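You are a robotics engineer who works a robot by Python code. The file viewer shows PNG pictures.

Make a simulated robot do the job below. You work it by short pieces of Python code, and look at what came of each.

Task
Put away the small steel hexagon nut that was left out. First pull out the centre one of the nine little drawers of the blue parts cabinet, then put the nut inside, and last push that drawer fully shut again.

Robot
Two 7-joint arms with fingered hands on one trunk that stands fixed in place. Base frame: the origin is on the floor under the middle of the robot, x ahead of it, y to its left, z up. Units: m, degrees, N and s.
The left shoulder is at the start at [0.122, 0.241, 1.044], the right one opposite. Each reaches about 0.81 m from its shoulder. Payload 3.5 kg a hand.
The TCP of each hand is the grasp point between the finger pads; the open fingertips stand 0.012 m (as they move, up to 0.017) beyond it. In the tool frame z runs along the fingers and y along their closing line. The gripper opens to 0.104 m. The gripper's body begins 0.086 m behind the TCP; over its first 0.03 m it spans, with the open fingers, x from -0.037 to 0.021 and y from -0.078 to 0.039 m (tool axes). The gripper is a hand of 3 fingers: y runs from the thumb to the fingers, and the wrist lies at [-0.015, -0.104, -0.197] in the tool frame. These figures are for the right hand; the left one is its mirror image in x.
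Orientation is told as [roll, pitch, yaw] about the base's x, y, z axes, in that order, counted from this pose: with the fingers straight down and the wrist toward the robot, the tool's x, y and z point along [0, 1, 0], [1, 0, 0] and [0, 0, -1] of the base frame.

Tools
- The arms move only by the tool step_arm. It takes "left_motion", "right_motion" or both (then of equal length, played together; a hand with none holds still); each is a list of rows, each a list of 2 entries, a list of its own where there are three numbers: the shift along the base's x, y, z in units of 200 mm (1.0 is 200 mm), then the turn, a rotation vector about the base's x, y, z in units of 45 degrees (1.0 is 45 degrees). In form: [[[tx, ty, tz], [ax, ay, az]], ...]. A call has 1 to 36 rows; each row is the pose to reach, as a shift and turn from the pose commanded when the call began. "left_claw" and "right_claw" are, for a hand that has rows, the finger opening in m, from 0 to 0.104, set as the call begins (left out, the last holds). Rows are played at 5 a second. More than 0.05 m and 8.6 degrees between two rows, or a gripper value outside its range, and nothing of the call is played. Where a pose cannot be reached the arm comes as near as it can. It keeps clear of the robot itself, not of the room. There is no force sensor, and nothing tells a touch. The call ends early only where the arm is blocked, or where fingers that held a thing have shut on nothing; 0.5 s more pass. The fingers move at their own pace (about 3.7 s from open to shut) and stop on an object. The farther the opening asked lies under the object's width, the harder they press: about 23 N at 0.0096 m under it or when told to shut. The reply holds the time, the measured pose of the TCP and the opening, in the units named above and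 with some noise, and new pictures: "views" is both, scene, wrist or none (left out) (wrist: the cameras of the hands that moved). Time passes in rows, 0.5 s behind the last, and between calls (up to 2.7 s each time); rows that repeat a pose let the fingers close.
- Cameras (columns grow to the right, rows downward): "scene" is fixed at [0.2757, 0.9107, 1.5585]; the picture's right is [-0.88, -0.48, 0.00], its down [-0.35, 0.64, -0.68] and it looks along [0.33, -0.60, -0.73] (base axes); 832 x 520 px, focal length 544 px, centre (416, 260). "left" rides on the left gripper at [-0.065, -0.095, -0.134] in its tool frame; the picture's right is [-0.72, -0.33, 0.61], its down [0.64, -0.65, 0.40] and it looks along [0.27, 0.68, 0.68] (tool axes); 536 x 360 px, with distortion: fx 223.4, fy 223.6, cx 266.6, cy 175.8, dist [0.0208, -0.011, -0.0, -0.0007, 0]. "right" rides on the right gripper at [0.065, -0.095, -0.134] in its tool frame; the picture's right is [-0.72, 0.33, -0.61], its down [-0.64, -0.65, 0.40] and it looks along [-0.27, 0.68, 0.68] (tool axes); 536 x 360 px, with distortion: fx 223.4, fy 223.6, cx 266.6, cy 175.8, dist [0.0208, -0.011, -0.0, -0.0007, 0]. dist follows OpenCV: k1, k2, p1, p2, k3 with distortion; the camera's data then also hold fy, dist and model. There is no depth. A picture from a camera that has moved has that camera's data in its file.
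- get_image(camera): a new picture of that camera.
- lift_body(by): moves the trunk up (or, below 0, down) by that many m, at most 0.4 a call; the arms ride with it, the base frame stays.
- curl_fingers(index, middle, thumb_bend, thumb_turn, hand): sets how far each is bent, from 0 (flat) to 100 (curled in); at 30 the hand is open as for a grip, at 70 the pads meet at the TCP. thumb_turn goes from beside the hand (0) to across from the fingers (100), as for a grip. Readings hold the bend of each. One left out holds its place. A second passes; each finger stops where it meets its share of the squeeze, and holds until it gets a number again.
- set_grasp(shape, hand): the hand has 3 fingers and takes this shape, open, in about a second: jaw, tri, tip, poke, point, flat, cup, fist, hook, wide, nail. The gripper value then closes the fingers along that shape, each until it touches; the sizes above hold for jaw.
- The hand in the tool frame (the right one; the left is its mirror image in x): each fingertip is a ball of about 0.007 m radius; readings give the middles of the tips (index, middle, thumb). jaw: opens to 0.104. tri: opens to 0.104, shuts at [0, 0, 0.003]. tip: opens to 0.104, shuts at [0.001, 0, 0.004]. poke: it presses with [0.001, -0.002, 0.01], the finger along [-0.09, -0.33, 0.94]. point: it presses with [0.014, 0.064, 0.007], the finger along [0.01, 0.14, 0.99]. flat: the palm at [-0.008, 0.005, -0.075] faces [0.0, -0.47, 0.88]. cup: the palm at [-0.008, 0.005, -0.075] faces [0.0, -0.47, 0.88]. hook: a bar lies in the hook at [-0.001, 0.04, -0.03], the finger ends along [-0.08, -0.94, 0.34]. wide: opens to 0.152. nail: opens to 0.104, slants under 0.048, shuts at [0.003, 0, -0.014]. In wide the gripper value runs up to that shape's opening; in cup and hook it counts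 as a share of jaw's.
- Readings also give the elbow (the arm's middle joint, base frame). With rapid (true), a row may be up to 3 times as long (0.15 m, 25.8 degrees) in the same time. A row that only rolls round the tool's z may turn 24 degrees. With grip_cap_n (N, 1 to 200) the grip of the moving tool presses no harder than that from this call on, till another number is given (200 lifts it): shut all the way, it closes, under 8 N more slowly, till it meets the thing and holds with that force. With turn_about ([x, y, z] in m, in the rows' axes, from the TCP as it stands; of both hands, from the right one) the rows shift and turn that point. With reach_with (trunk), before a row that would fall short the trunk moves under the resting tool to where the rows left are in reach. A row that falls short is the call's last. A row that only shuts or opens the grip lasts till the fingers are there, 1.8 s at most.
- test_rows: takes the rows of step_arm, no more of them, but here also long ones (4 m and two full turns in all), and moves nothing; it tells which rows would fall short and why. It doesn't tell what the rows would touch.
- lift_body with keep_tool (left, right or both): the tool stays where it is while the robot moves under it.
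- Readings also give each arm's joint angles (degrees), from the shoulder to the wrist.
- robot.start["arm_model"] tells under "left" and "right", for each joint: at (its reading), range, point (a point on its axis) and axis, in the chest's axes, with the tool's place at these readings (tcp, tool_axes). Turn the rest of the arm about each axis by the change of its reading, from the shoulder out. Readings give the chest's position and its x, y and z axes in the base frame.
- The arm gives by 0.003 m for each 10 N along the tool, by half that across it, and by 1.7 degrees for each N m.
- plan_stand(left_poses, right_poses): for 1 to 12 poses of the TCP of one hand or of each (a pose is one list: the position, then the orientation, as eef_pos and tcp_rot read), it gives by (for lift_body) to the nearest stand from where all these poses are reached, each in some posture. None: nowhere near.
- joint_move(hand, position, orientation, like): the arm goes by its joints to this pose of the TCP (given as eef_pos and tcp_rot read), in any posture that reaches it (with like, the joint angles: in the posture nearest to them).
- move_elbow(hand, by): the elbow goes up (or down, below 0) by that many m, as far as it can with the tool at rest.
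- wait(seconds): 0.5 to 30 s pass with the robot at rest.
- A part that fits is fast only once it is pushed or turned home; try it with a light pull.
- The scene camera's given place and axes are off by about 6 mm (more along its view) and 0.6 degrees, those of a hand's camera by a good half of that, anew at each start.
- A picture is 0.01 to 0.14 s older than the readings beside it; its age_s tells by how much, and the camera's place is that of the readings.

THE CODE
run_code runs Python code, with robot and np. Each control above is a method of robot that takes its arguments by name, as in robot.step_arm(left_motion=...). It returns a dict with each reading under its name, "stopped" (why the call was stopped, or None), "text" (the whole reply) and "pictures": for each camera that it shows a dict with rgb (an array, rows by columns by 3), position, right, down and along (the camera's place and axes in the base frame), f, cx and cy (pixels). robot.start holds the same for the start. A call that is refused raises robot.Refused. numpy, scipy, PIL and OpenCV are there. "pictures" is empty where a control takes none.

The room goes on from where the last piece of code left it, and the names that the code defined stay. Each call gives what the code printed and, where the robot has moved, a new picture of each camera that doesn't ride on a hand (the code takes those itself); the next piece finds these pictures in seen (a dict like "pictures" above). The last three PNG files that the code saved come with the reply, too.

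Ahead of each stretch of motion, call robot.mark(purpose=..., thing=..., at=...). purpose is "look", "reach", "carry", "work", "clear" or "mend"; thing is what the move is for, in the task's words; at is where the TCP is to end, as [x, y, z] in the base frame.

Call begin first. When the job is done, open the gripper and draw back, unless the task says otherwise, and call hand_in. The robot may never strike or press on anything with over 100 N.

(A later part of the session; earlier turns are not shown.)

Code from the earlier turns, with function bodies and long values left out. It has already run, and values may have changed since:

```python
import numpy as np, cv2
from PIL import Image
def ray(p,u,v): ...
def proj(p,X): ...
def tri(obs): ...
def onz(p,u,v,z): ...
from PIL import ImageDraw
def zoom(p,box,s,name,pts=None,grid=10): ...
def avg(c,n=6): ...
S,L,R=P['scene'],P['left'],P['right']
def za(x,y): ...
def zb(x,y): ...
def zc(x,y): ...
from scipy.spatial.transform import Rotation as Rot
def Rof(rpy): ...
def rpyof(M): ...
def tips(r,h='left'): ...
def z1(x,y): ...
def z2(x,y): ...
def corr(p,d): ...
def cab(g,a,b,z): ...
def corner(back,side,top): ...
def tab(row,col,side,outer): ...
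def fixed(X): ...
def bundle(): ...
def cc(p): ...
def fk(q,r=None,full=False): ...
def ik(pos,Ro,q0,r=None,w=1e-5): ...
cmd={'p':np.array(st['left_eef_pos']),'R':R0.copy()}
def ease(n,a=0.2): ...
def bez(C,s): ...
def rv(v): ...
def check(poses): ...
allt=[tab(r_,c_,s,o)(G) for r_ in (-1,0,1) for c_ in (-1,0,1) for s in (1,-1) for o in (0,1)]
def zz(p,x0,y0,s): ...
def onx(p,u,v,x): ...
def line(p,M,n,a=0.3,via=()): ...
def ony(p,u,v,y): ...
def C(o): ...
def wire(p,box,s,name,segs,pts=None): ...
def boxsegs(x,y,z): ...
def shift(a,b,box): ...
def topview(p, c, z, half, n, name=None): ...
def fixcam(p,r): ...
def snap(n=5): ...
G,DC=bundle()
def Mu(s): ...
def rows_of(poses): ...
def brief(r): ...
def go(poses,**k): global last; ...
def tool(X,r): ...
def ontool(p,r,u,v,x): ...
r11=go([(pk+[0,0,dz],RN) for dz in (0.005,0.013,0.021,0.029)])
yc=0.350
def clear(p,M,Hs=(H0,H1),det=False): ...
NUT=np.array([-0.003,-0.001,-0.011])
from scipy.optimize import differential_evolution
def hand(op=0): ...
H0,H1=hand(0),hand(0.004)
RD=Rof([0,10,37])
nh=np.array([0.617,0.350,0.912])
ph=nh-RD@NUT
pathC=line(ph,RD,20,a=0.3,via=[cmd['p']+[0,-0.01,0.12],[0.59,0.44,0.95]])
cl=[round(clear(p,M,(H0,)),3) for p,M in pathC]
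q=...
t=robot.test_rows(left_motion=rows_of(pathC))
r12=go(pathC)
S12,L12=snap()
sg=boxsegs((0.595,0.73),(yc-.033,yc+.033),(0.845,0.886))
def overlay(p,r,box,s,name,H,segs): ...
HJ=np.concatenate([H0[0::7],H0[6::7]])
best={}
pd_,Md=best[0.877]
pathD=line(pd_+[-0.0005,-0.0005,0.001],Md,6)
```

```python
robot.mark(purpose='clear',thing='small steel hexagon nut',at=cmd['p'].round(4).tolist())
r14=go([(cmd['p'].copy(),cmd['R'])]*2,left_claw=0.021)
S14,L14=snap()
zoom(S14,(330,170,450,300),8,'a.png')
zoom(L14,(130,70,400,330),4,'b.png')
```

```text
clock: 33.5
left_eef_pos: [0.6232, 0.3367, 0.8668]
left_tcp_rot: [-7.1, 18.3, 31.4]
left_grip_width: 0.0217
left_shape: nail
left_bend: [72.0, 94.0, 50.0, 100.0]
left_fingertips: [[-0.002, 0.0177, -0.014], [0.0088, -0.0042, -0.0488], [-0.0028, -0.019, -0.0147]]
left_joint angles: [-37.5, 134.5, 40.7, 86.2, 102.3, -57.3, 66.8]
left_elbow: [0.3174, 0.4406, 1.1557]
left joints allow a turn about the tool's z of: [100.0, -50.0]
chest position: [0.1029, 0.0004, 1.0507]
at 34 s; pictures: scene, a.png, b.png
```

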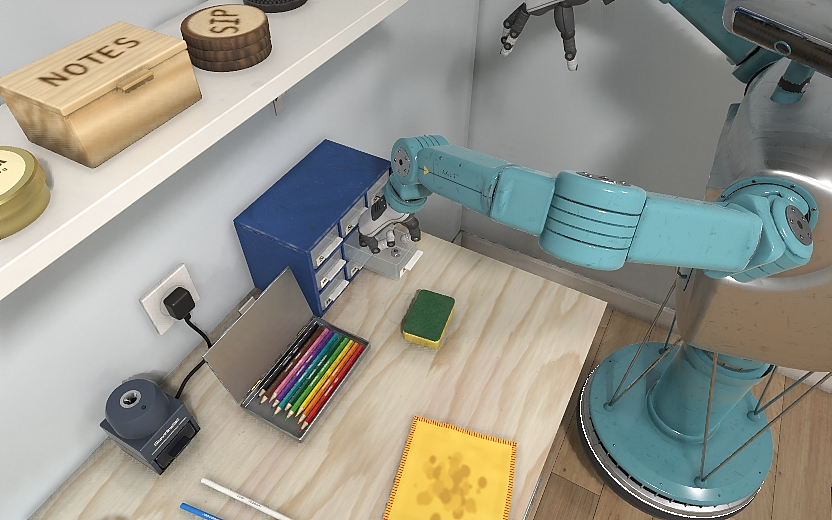

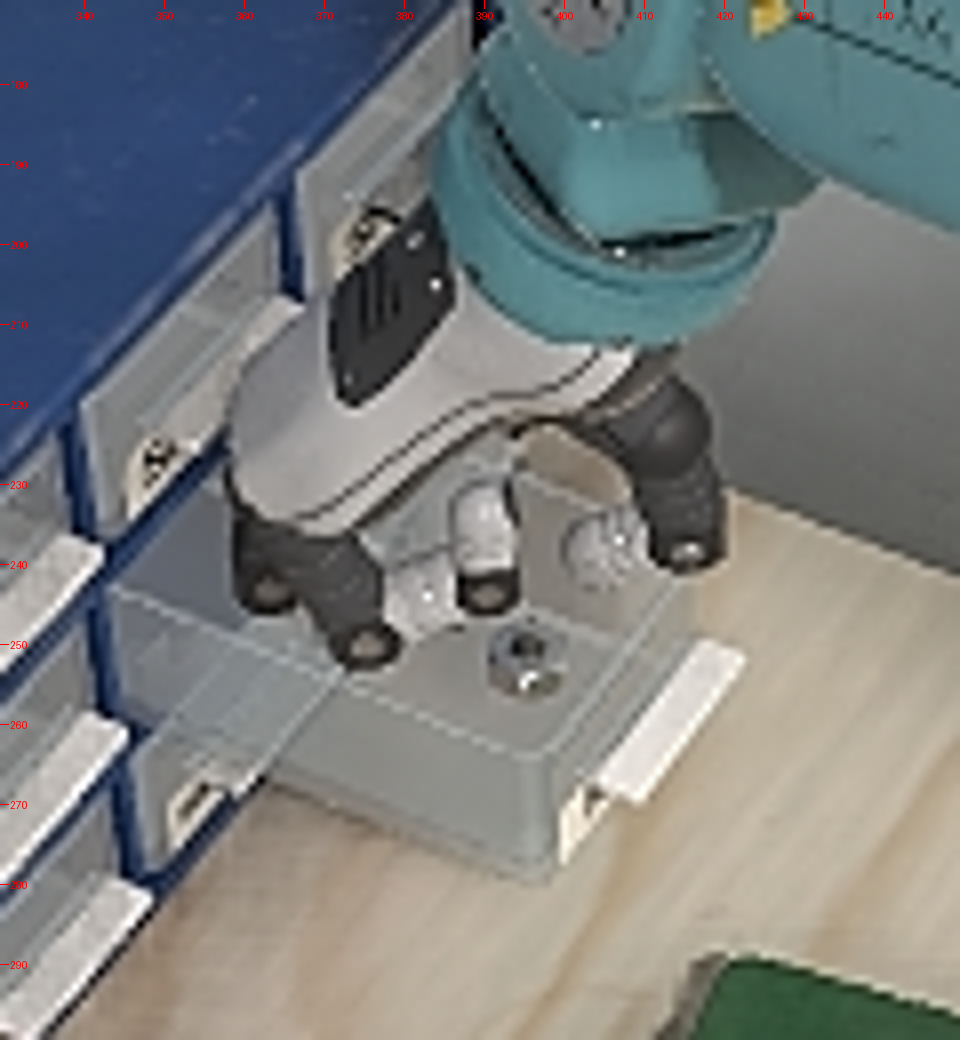

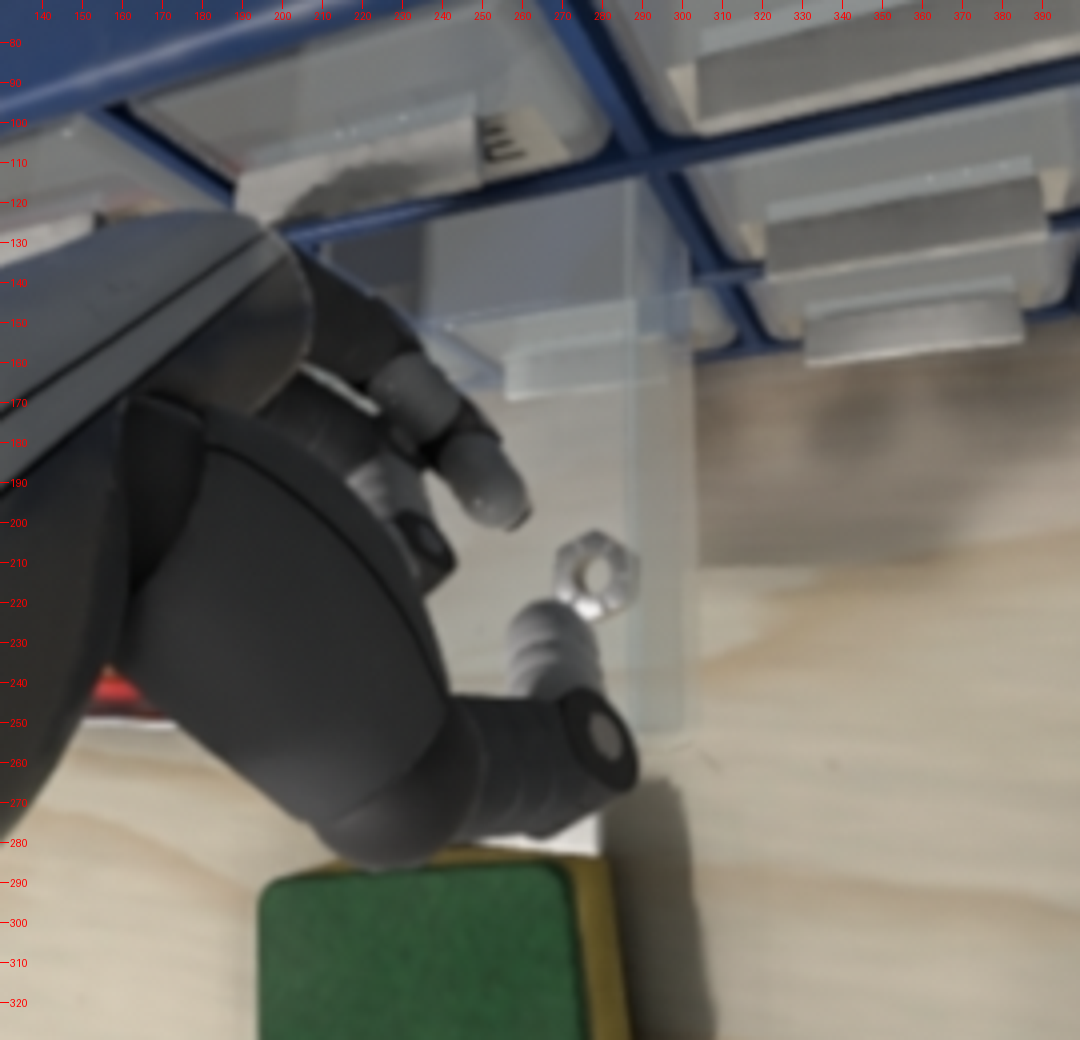

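```python
pm=np.array([0.555,0.355,0.922]);Mm=Rof([0,-15,12])
pathE=line(pm,Mm,10,a=0.3,via=[cmd['p']+[-0.012,0.008,0.055]])
check(pathE);H1=hand(0.0055)
cl=[round(clear(p,M,(H1,)),4) for p,M in [(cmd['p'],cmd['R'])]+pathE];print(cl)
RP=Rof([0,-35,0]);tipP=np.array([-0.014,0.063,0.0])
pp=[(np.array([x,0.35,0.871])-RP@tipP,RP) for x in (0.552,0.68)]
q=np.array(r14['left_joint angles'])
for p,M in pathE[3::3]+pp:
    q,e=ik(p,M,q);print(p.round(3),q.round(0),round(e,4),fk(q,full=True)[2][[3,5]].round(3).tolist())
t=robot.test_rows(left_motion=rows_of(pathE+pp));print(t['text'])
assert 'every row is in reach' in t['text'] and min(cl)>=cl[0]-1e-4
robot.mark(purpose='clear',thing='small steel hexagon nut',at=pm.tolist())
r15=go(pathE)
robot.mark(purpose='reach',thing='centre drawer of the blue parts cabinet',at=pp[0][0].round(4).tolist())
r16=last=robot.set_grasp(shape='point',hand='left');brief(r16)
S16,L16=snap()
zoom(S16,(320,170,520,330),6,'a.png',proj(cc(S16),tips(r16)))
zoom(L16,(0,0,536,360),3,'b.png',proj(cc(L16),list(tips(r16))+allt+[[0.5763,0.3268,0.8714],[0.5763,0.374,0.8714]]),grid=20)
```

```text
n 10 max step 0.0135 5.6
[0.0024, 0.0035, 0.0061, 0.0092, 0.0166, 0.0297, 0.036, 0.0407, 0.0449, 0.0482, 0.0494]
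[0.609 0.343 0.899] [-28. 129.  38. 101.  86. -55.  73.] 0.0 [[0.279, 0.465, 1.173], [0.519, 0.341, 1.104]]
[0.577 0.351 0.919] [-19. 116.  36. 120.  63. -58.  78.] 0.0 [[0.227, 0.504, 1.151], [0.445, 0.336, 1.099]]
[0.555 0.355 0.922] [-16. 107.  34. 129.  51. -61.  77.] 0.0 [[0.197, 0.524, 1.121], [0.403, 0.338, 1.085]]
[0.5   0.364 0.835] [-28.  65.  26. 140.   3. -40.  66.] 0.0 [[0.06, 0.52, 0.946], [0.302, 0.379, 0.937]]
[0.628 0.364 0.835] [-53. 107.  43. 116. -10. -40. 110.] 0.0 [[0.226, 0.524, 1.063], [0.43, 0.379, 0.936]]
every row is in reach
left fingertips at the last pose, as now bent (base frame): [[0.635, 0.362, 0.856], [0.597, 0.373, 0.872], [0.604, 0.361, 0.836]]
clock: 35.9
left_eef_pos: [0.5553, 0.3563, 0.9225]
left_tcp_rot: [-0.2, -15.1, 12.0]
left_grip_width: 0.0218
left_shape: nail
left_bend: [72.0, 93.0, 50.0, 100.0]
left_fingertips: [[-0.002, 0.0177, -0.014], [0.008, -0.0036, -0.047], [-0.0028, -0.019, -0.0147]]
left_joint angles: [-9.5, 109.7, 26.6, 129.5, 50.7, -58.3, 80.0]
left_elbow: [0.196, 0.5221, 1.1365]
left joints allow a turn about the tool's z of: [220.0, -110.0]
chest position: [0.1029, 0.0005, 1.0506]
{'stopped': None, 'clock': 37.5, 'left_eef_pos': [0.5553, 0.3562, 0.9224], 'left_tcp_rot': [-0.2, -15.0, 12.1], 'left_grip_width': 0.0, 'left_shape': 'point', 'left_bend': [26.0, 96.0, 100.0, 62.0], 'left_fingertips': [[-0.0143, 0.0657, -0.002], [0.0098, -0.0081, -0.0518], [-0.0177, 0.0336, -0.0275]], 'left_joint angles': [-9.5, 109.7, 26.6, 129.4, 50.8, -58.2, 80.0], 'left_elbow': [0.196, 0.5221, 1.1365], 'chest position': [0.1029, 0.0004, 1.0507]}
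at 38 s; pictures: scene, a.png, b.png
```

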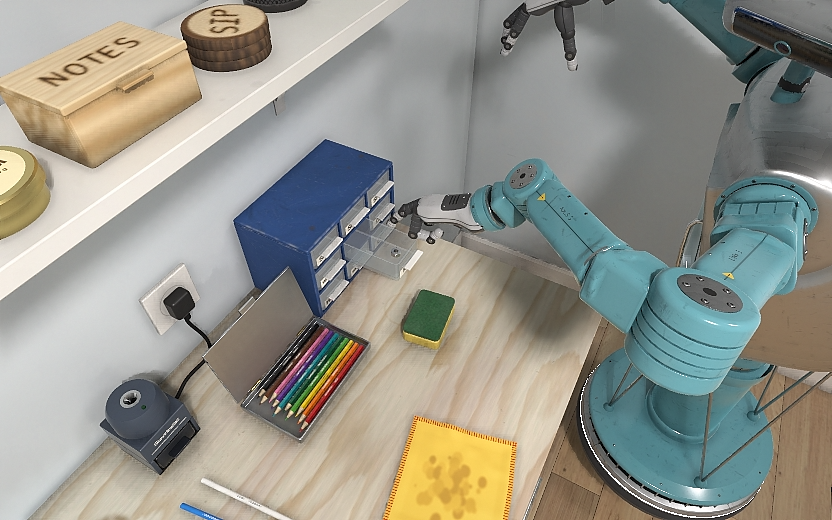

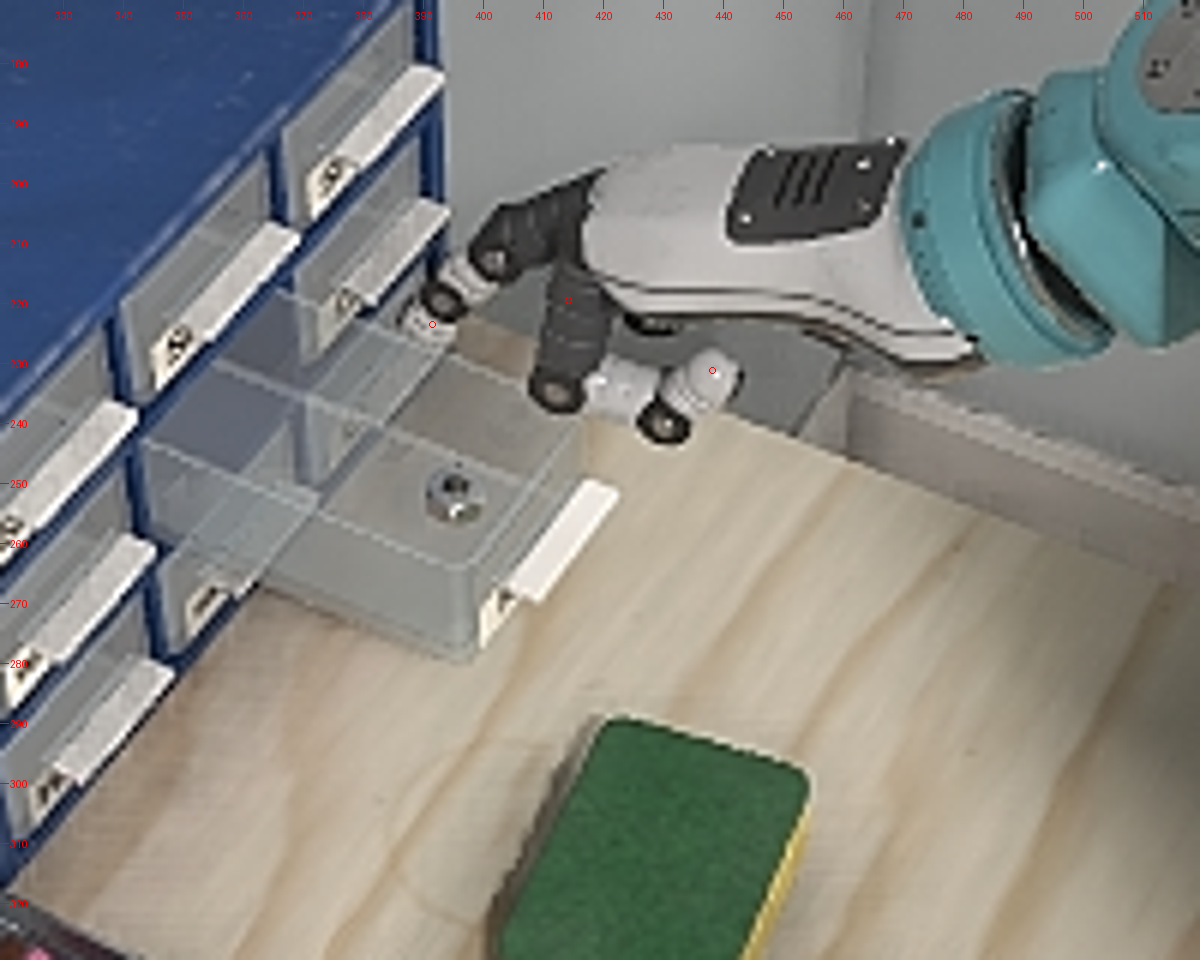

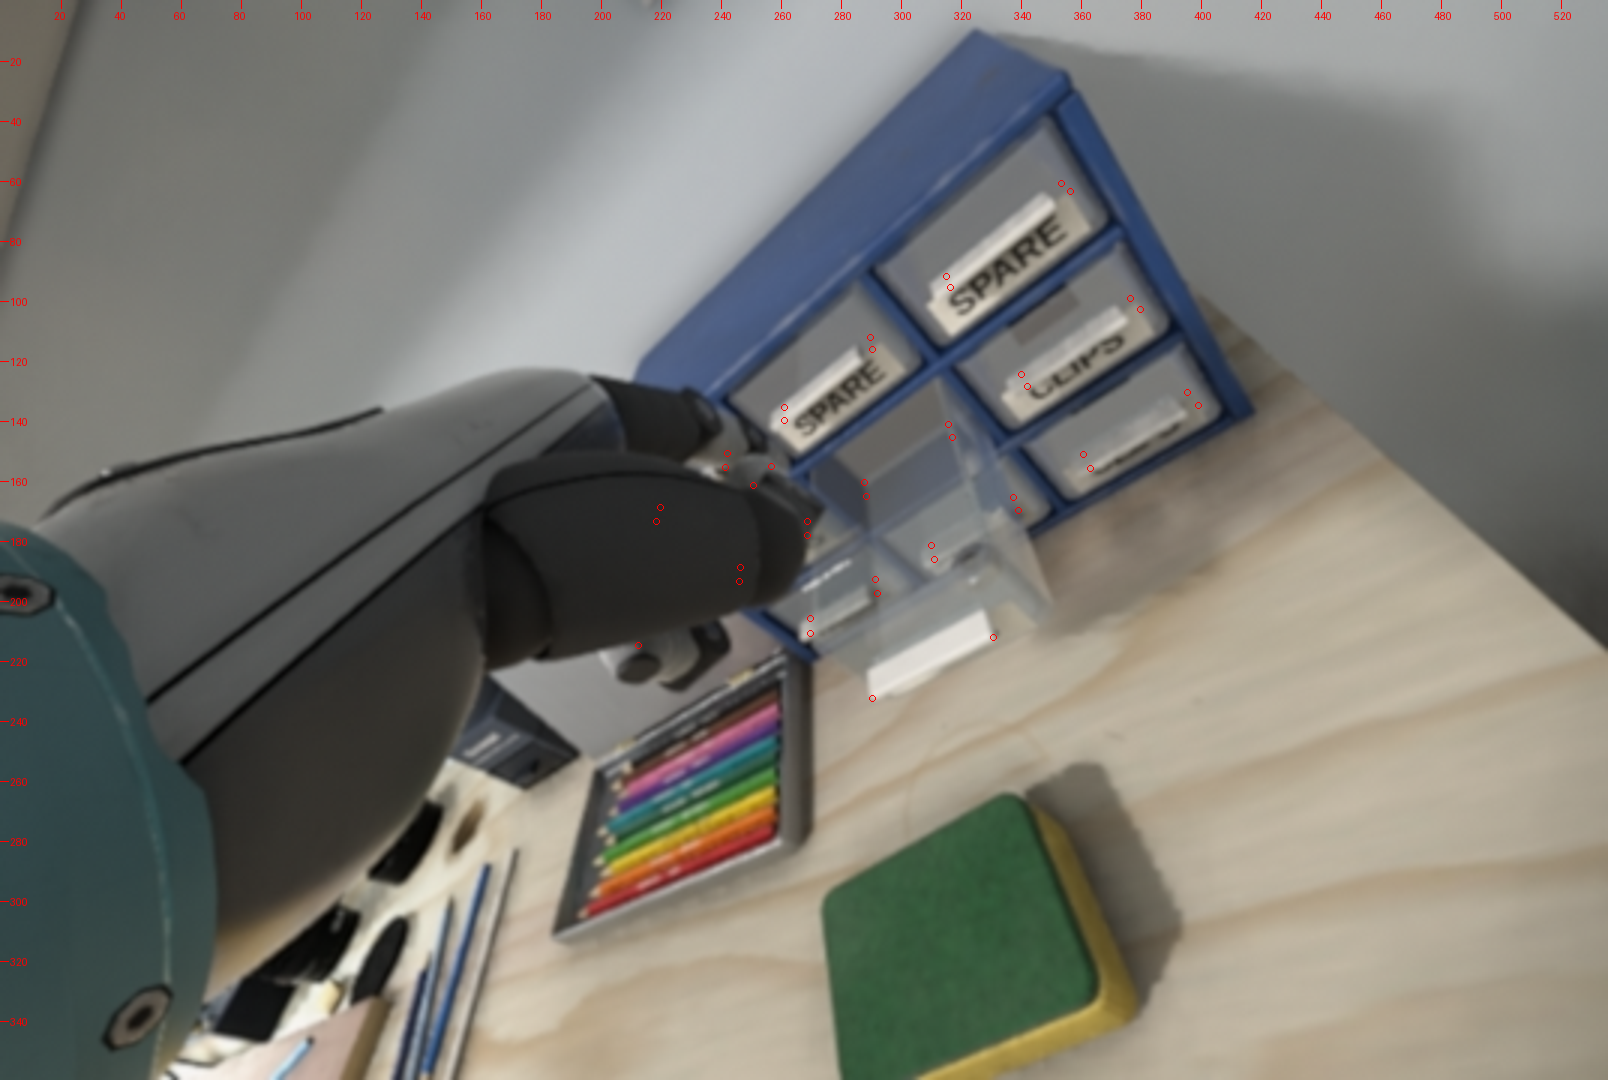

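```python
allt=[tab(r_,c_,s,o)(G) for r_ in (-1,0,1) for c_ in (-1,0,1) for s in (1,-1) for o in (0,1)]
tipP=np.array([-0.0143,0.0650,-0.0015]);RP=Rof([0,-33,0])
t0=cmd['p']+cmd['R']@tipP;t1=np.array([0.560,0.350,0.8718])
d=Rot.from_matrix(RP@cmd['R'].T).as_rotvec()
pathF=[]
for s in ease(8,0.3):
    M=Rot.from_rotvec(d*s).as_matrix()@cmd['R'];tp=bez([t0,[0.555,0.352,0.92],t1],s);pathF.append((tp-M@tipP,M));print(tp.round(3))
check(pathF)
t=robot.test_rows(left_motion=rows_of(pathF+[(np.array([0.68,0.35,0.872])-RP@tipP,RP)]));print(t['text'])
assert 'every row is in reach' in t['text']
robot.mark(purpose='reach',thing='centre drawer of the blue parts cabinet',at=pathF[-1][0].round(4).tolist())
r17=go(pathF,grip_cap_n=15)
S17,L17=snap()
zoom(S17,(370,200,500,330),8,'a.png',proj(cc(S17),tips(r17)))
zoom(L17,(180,60,380,240),6,'b.png',proj(cc(L17),list(tips(r17))+allt+[[0.5763,0.3268,0.8714],[0.5763,0.374,0.8714]]))
print(tips(r17))
```

```text
[0.614 0.354 0.939]
[0.601 0.353 0.934]
[0.585 0.353 0.924]
[0.572 0.352 0.913]
[0.564 0.351 0.9  ]
[0.56  0.351 0.886]
[0.56  0.35  0.875]
[0.56  0.35  0.872]
n 8 max step 0.0197 3.86
every row is in reach
left fingertips at the last pose, as now bent (base frame): [[0.681, 0.35, 0.872], [0.591, 0.374, 0.874], [0.639, 0.346, 0.875]]
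clock: 39.7
left_eef_pos: [0.5067, 0.3637, 0.8351]
left_tcp_rot: [0.2, -33.1, 0.1]
left_grip_width: 0.0
left_shape: point
left_bend: [28.0, 100.0, 99.0, 87.0]
left_fingertips: [[-0.0138, 0.0633, -0.0003], [0.0101, -0.0067, -0.057], [-0.017, 0.0304, -0.0271]]
left_joint angles: [-17.1, 59.5, 22.6, 139.6, 15.4, -43.8, 50.1]
left_elbow: [0.0664, 0.5046, 0.91]
left joints allow a turn about the tool's z of: [30.0, -30.0]
chest position: [0.1038, -0.0005, 1.0494]
[[0.55961408 0.34999137 0.86987921]
 [0.46992318 0.3735368  0.87922033]
 [0.5174296  0.34662421 0.87435383]]
at 40 s; pictures: scene, a.png, b.png
```

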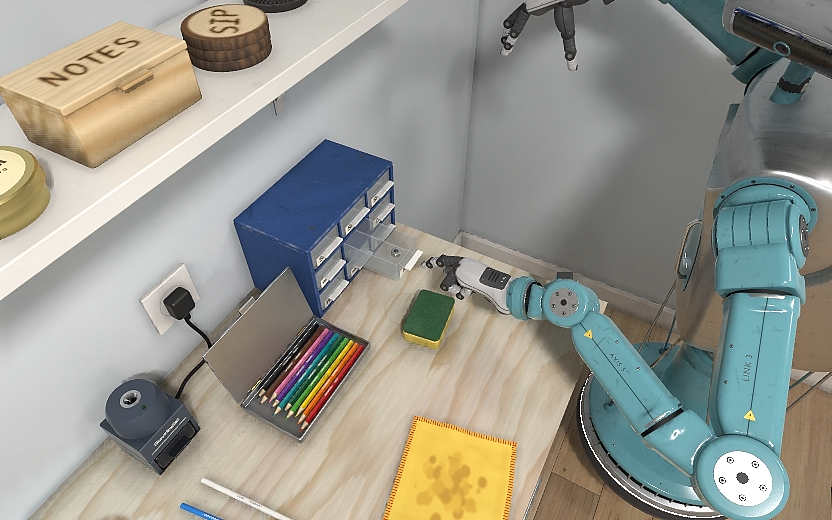

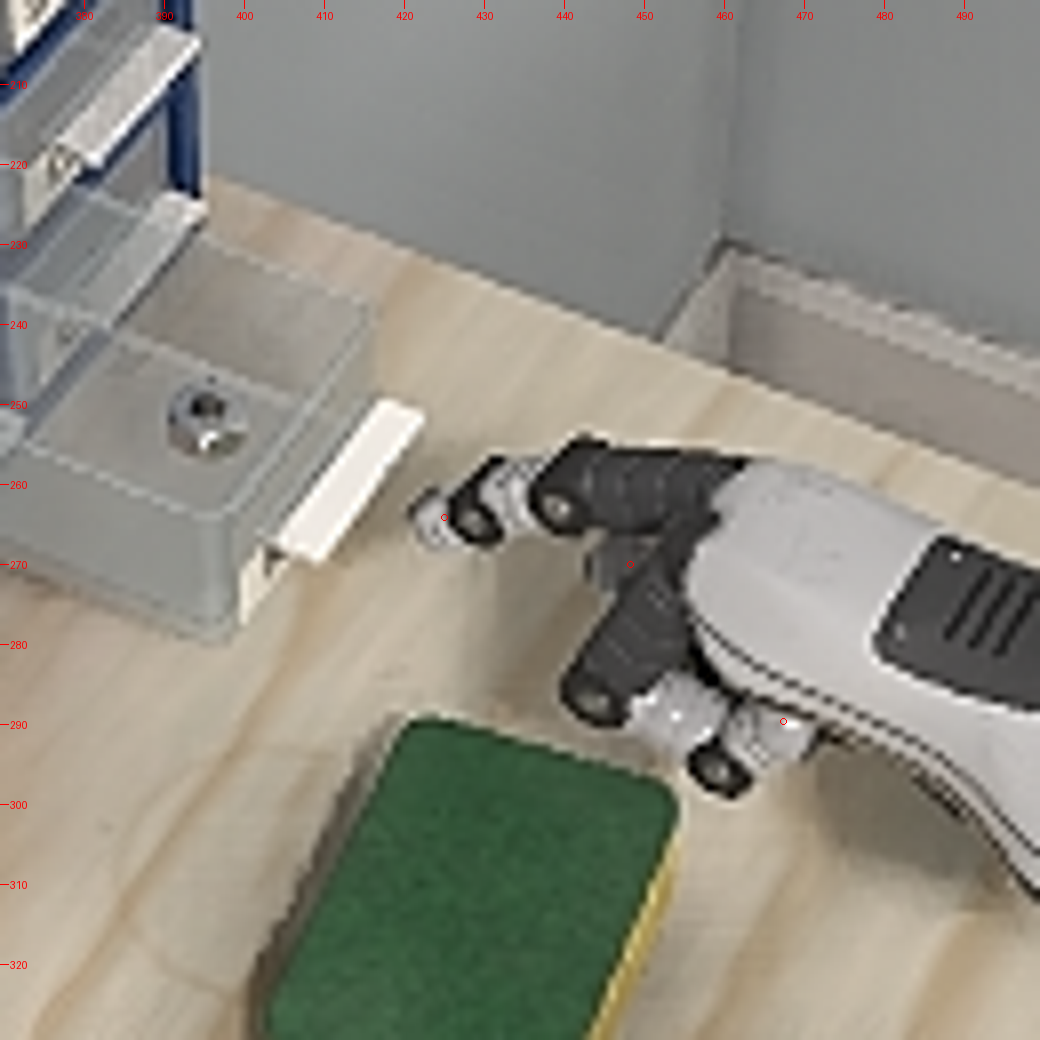

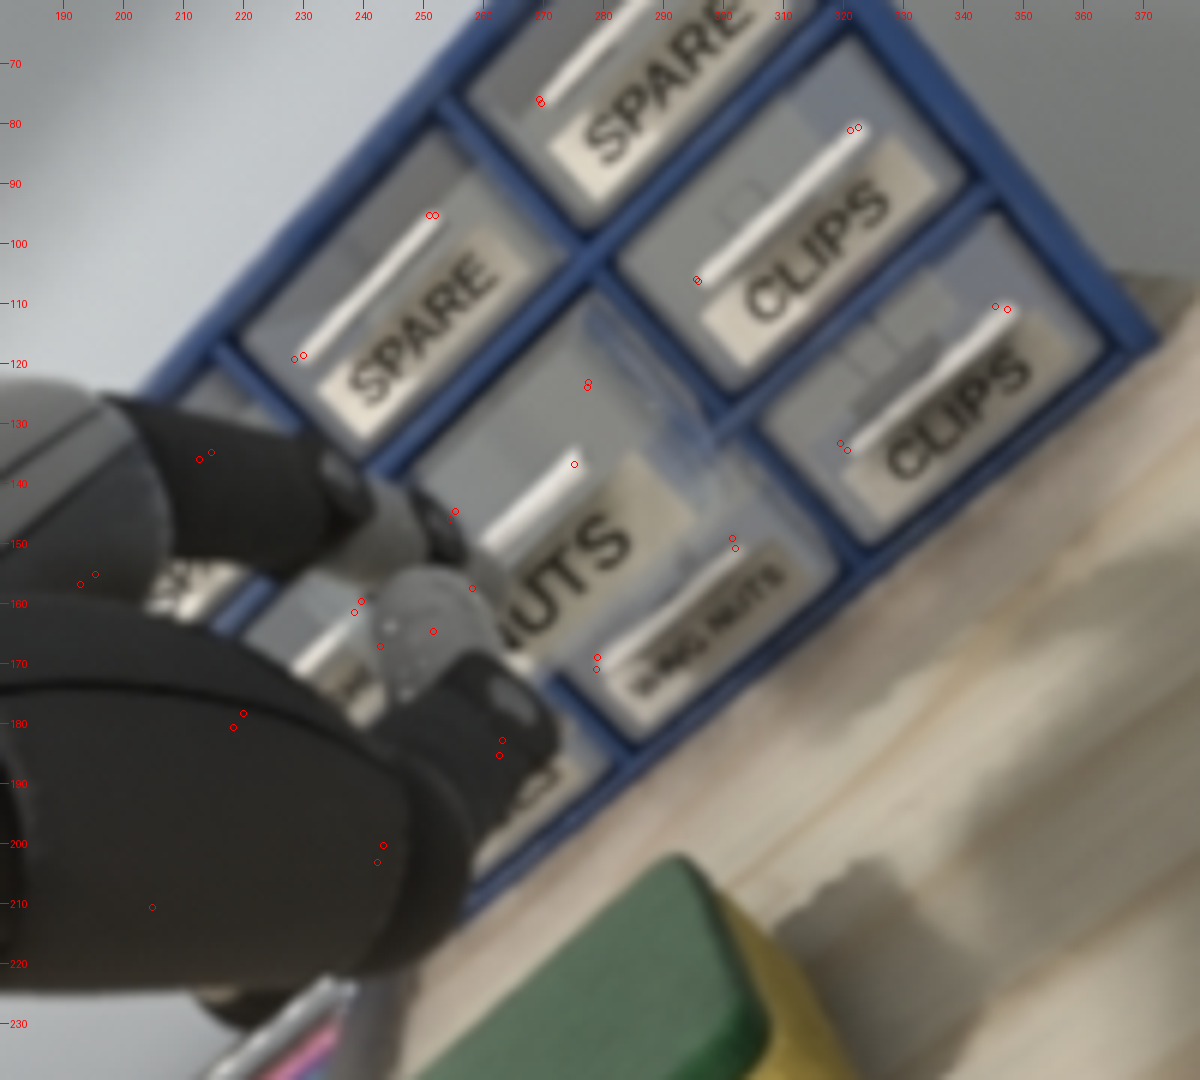

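```python
p0=cmd['p'].copy();dx=0.6745-0.5596
xs=np.array([0.003,0.008,0.015,0.024,0.035,0.046,0.057,0.068,0.079,0.089,0.098,0.105,0.110,0.1135,dx])
pathG=[(p0+[x,0,0.003*min(1,x/0.005)],RP) for x in xs]
robot.mark(purpose='work',thing='centre drawer of the blue parts cabinet',at=pathG[-1][0].round(4).tolist())
r18=go(pathG)
S18,L18=snap(8)
zoom(S18,(320,200,420,290),12,'a.png',proj(cc(S18),list(tips(r18))+allt))
zoom(L18,(180,40,400,240),5,'b.png',proj(cc(L18),list(tips(r18))+allt))
zoom(S,(320,200,420,290),12,'c.png',proj(cc(S18),allt))
print(tips(r18))
print('cabinet',shift(S,S18,(300,135,398,200)),'sponge',shift(S,S18,(398,310,460,355)),'label',shift(S,S18,(346,243,359,257)))
```

```text
clock: 43.0
left_eef_pos: [0.6211, 0.3643, 0.8375]
left_tcp_rot: [0.1, -33.1, 0.2]
left_grip_width: 0.0961
left_shape: point
left_bend: [29.0, 100.0, 99.0, 87.0]
left_fingertips: [[-0.0143, 0.0627, -0.0001], [0.0101, -0.0067, -0.057], [-0.017, 0.0304, -0.0271]]
left_joint angles: [27.8, 60.8, -13.6, 118.2, 19.4, -45.2, 46.7]
left_elbow: [0.1783, 0.4997, 0.8982]
left joints allow a turn about the tool's z of: [30.0, -240.0]
chest position: [0.1025, 0.0001, 1.0497]
[[0.67363358 0.35018314 0.87180346]
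 [0.58431521 0.37417216 0.88160578]
 [0.63184295 0.34729012 0.87677879]]
cabinet (array([-0.02, -0.01], dtype=float32), 0.999) sponge (array([ 0.05, -0.03], dtype=float32), 0.996) label (array([0.84, 0.35], dtype=float32), 0.909)
at 43 s; pictures: scene, a.png, b.png, c.png
```

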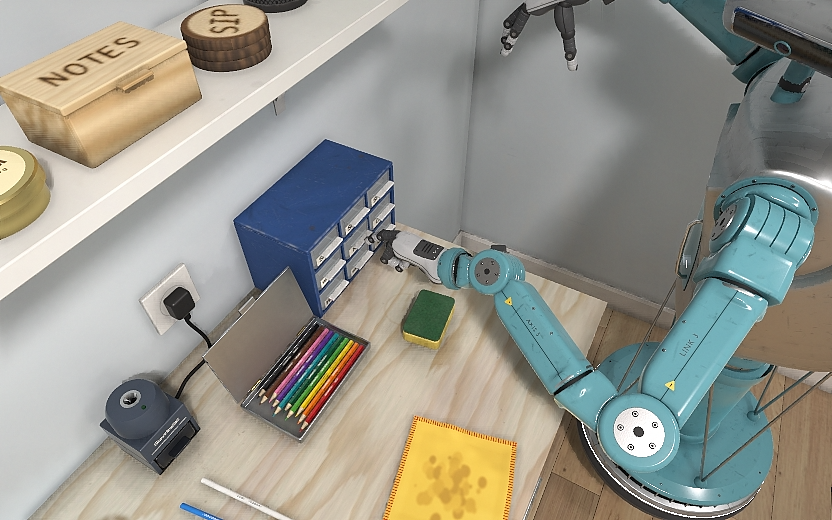

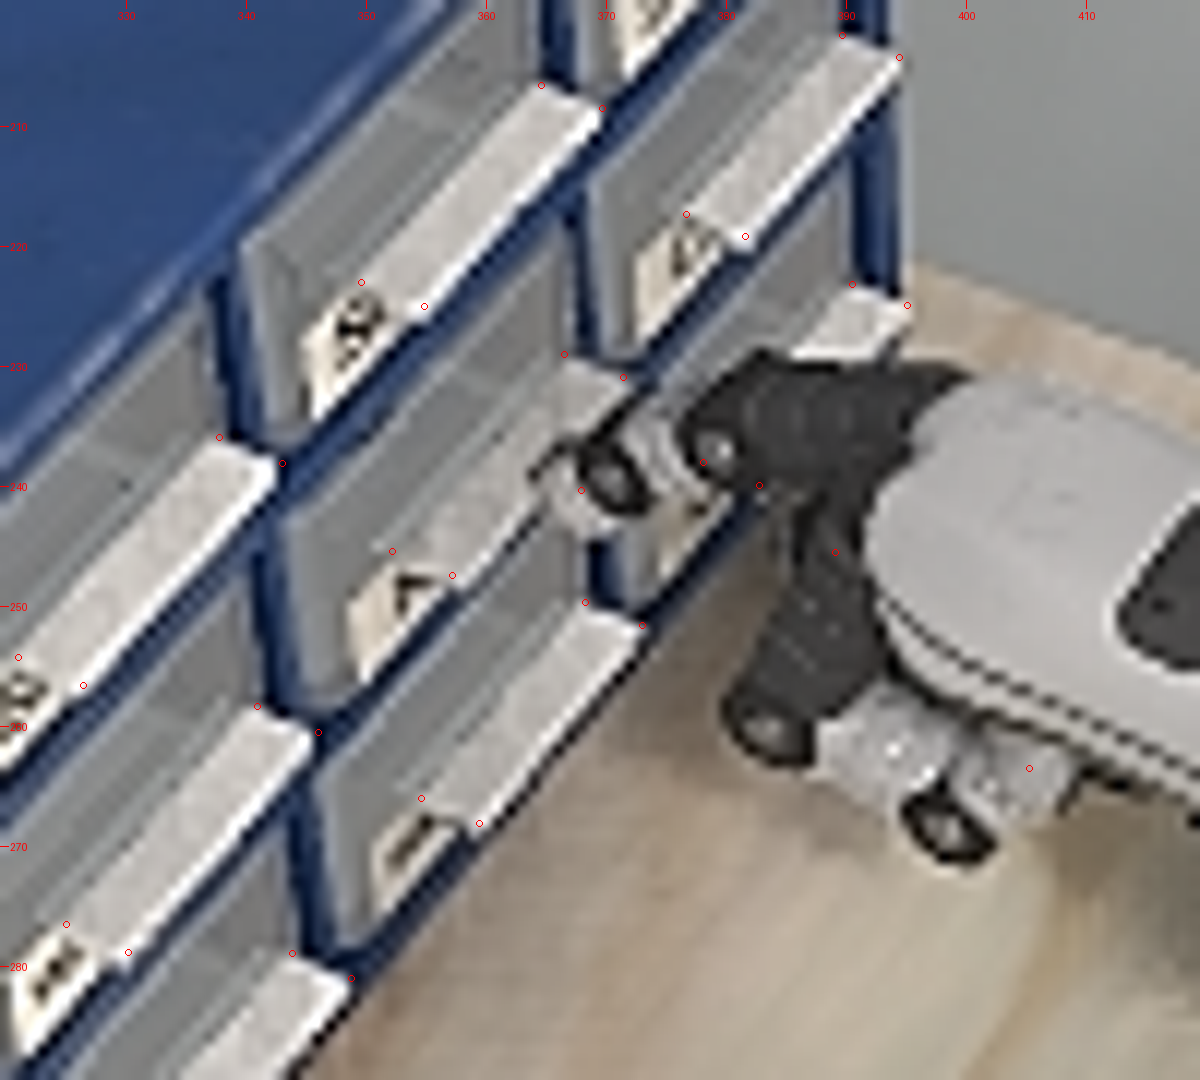

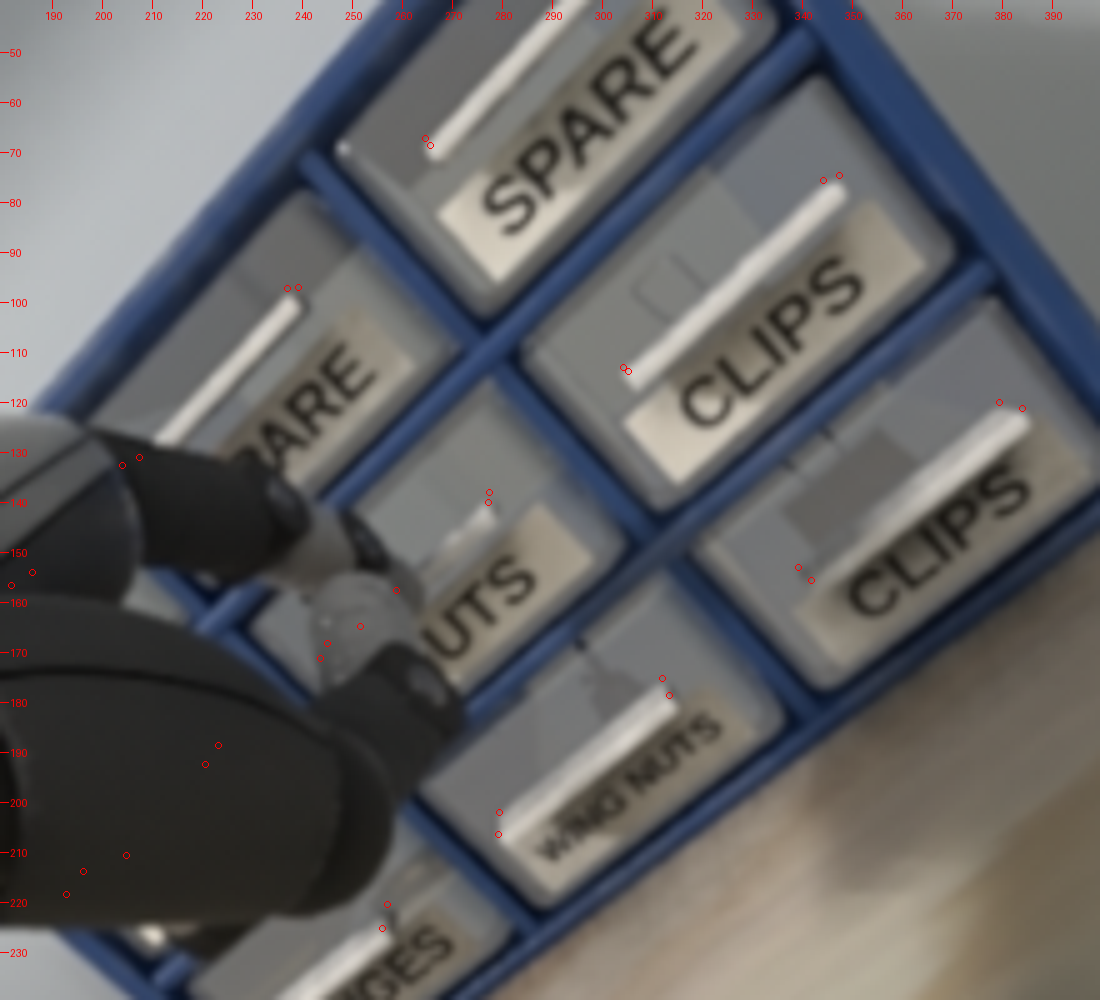

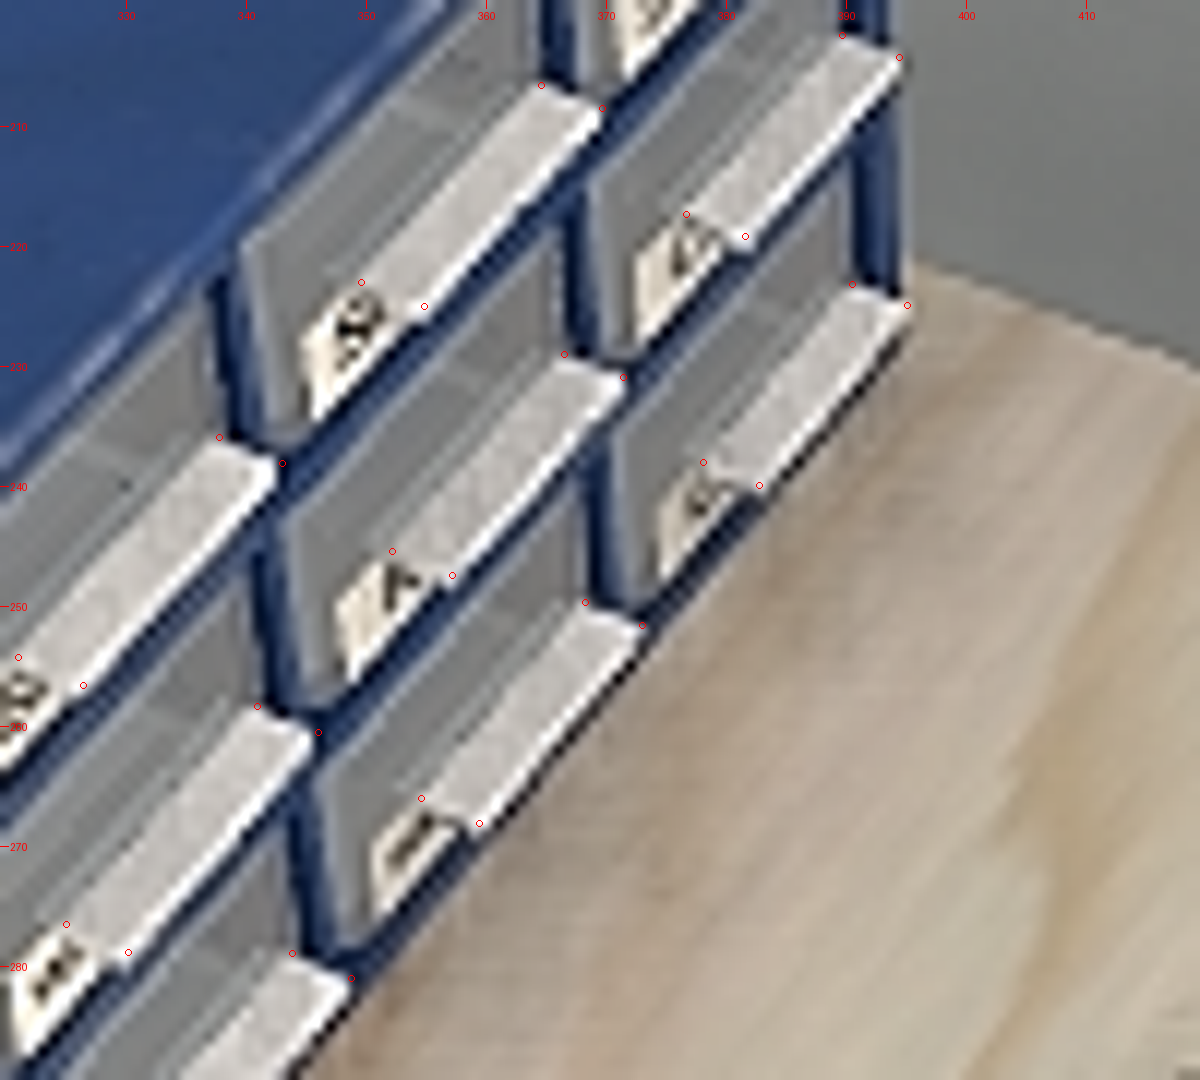

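```python
p0=cmd['p'].copy()
robot.mark(purpose='work',thing='centre drawer of the blue parts cabinet',at=(p0+[0.0035,0,0.0005]).round(4).tolist())
r19=go([(p0+[0.002,0,0.0003],RP),(p0+[0.0035,0,0.0005],RP)])
S19,L19=snap(8)
zoom(S19,(320,200,420,290),12,'a.png',proj(cc(S19),list(tips(r19))+allt))
print(tips(r19))
print('cabinet',shift(S,S19,(300,135,398,200)),'label',shift(S,S19,(346,243,359,257)))
```

```text
clock: 43.9
left_eef_pos: [0.6241, 0.3637, 0.839]
left_tcp_rot: [0.1, -33.3, 0.0]
left_grip_width: 0.0961
left_shape: point
left_bend: [30.0, 100.0, 99.0, 87.0]
left_fingertips: [[-0.014, 0.061, -0.0001], [0.0101, -0.0067, -0.057], [-0.017, 0.0304, -0.0271]]
left_joint angles: [28.6, 60.5, -14.1, 117.4, 19.6, -44.7, 46.2]
left_elbow: [0.1849, 0.4986, 0.8969]
left joints allow a turn about the tool's z of: [30.0, -240.0]
chest position: [0.1022, -0.0, 1.0497]
[[0.67504276 0.34969985 0.87255355]
 [0.58719616 0.3737005  0.88297723]
 [0.63464634 0.34665273 0.87831584]]
cabinet (array([-0.03, -0.02], dtype=float32), 0.999) label (array([-0.03,  0.04], dtype=float32), 0.987)
at 44 s; pictures: scene, a.png
```

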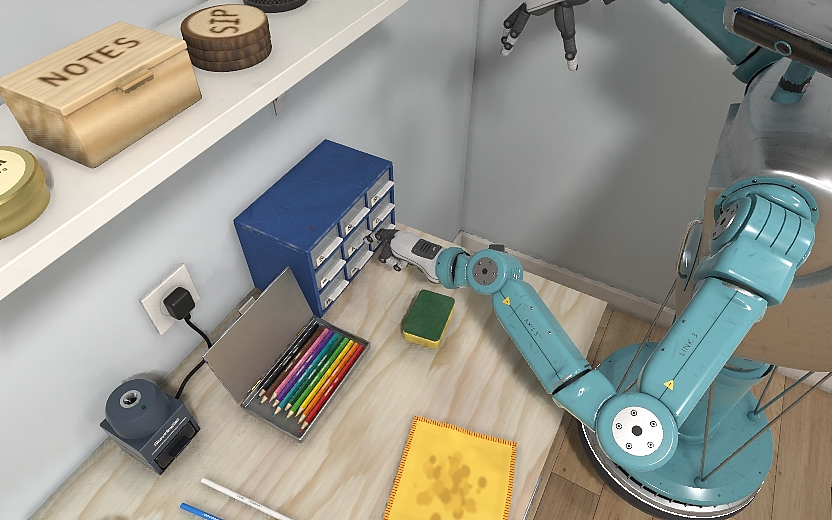

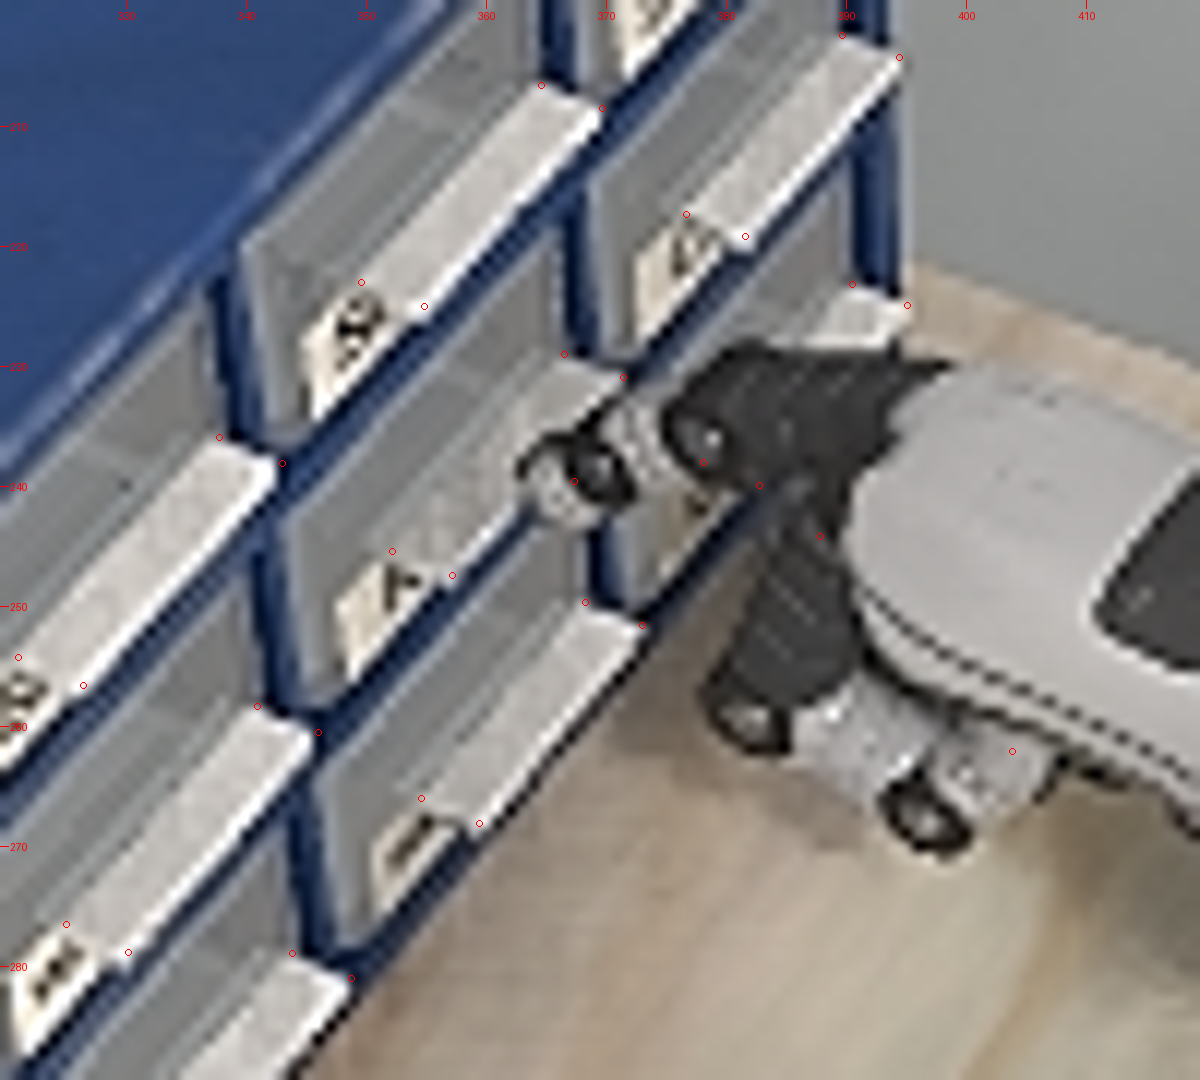

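```python
pe=np.array([0.53,0.385,0.945]);Me=Rof([0,-15,0])
pathH=line(pe,Me,9,a=0.3,via=[cmd['p']+[-0.07,0,0.005]])
check(pathH);t=robot.test_rows(left_motion=rows_of(pathH));print(t['text'])
assert 'every row is in reach' in t['text']
robot.mark(purpose='clear',thing='centre drawer of the blue parts cabinet',at=pe.tolist())
r20=go(pathH)
last=r21=robot.set_grasp(shape='jaw',hand='left');brief(r21)
S21,L21=snap(8);R21=avg('right')
print('cabinet',shift(S,S21,(300,135,398,200)),'centre drawer',shift(S,S21,(346,230,370,257)),'sponge',shift(S,S21,(398,310,460,355)),'tin',shift(S,S21,(235,330,375,440)))
zoom(S21,(290,130,410,330),5,'a.png',grid=0)
zoom(L21,(200,0,440,220),5,'b.png',grid=0)
zoom(R21,(0,0,210,160),5,'c.png',grid=0)
```

```text
n 9 max step 0.0263 2.86
every row is in reach
left fingertips at the last pose, as now bent (base frame): [[0.589, 0.371, 0.96], [0.509, 0.395, 0.998], [0.553, 0.368, 0.979]]
clock: 46.1
left_eef_pos: [0.529, 0.3846, 0.9441]
left_tcp_rot: [0.0, -15.3, 0.1]
left_grip_width: 0.0961
left_shape: point
left_bend: [29.0, 100.0, 99.0, 87.0]
left_fingertips: [[-0.0139, 0.0634, 0.0], [0.0101, -0.0067, -0.057], [-0.017, 0.0304, -0.0271]]
left_joint angles: [14.2, 85.8, 18.8, 127.8, 64.2, -64.1, 41.2]
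left_elbow: [0.1477, 0.5421, 1.0284]
left joints allow a turn about the tool's z of: [200.0, -140.0]
chest position: [0.1028, -0.0001, 1.0486]
{'stopped': None, 'clock': 47.0, 'left_eef_pos': [0.5292, 0.3849, 0.9439], 'left_tcp_rot': [0.1, -15.3, 0.1], 'left_grip_width': 0.0961, 'left_shape': 'jaw', 'left_bend': [31.0, 33.0, 32.0, 96.0], 'left_fingertips': [[-0.0062, 0.0577, 0.0028], [0.0114, 0.0541, 0.0055], [-0.0017, -0.0566, 0.0036]], 'left_joint angles': [14.2, 85.9, 18.7, 127.8, 64.1, -64.1, 41.3], 'left_elbow': [0.1477, 0.5421, 1.0284], 'chest position': [0.1028, -0.0001, 1.0486]}
cabinet (array([-0.02,  0.  ], dtype=float32), 0.999) centre drawer (array([ 0.02, -0.02], dtype=float32), 0.998) sponge (array([-0.  , -0.01], dtype=float32), 1.0) tin (array([ 0.02, -0.03], dtype=float32), 0.993)
at 47 s; pictures: scene, a.png, b.png, c.png
```

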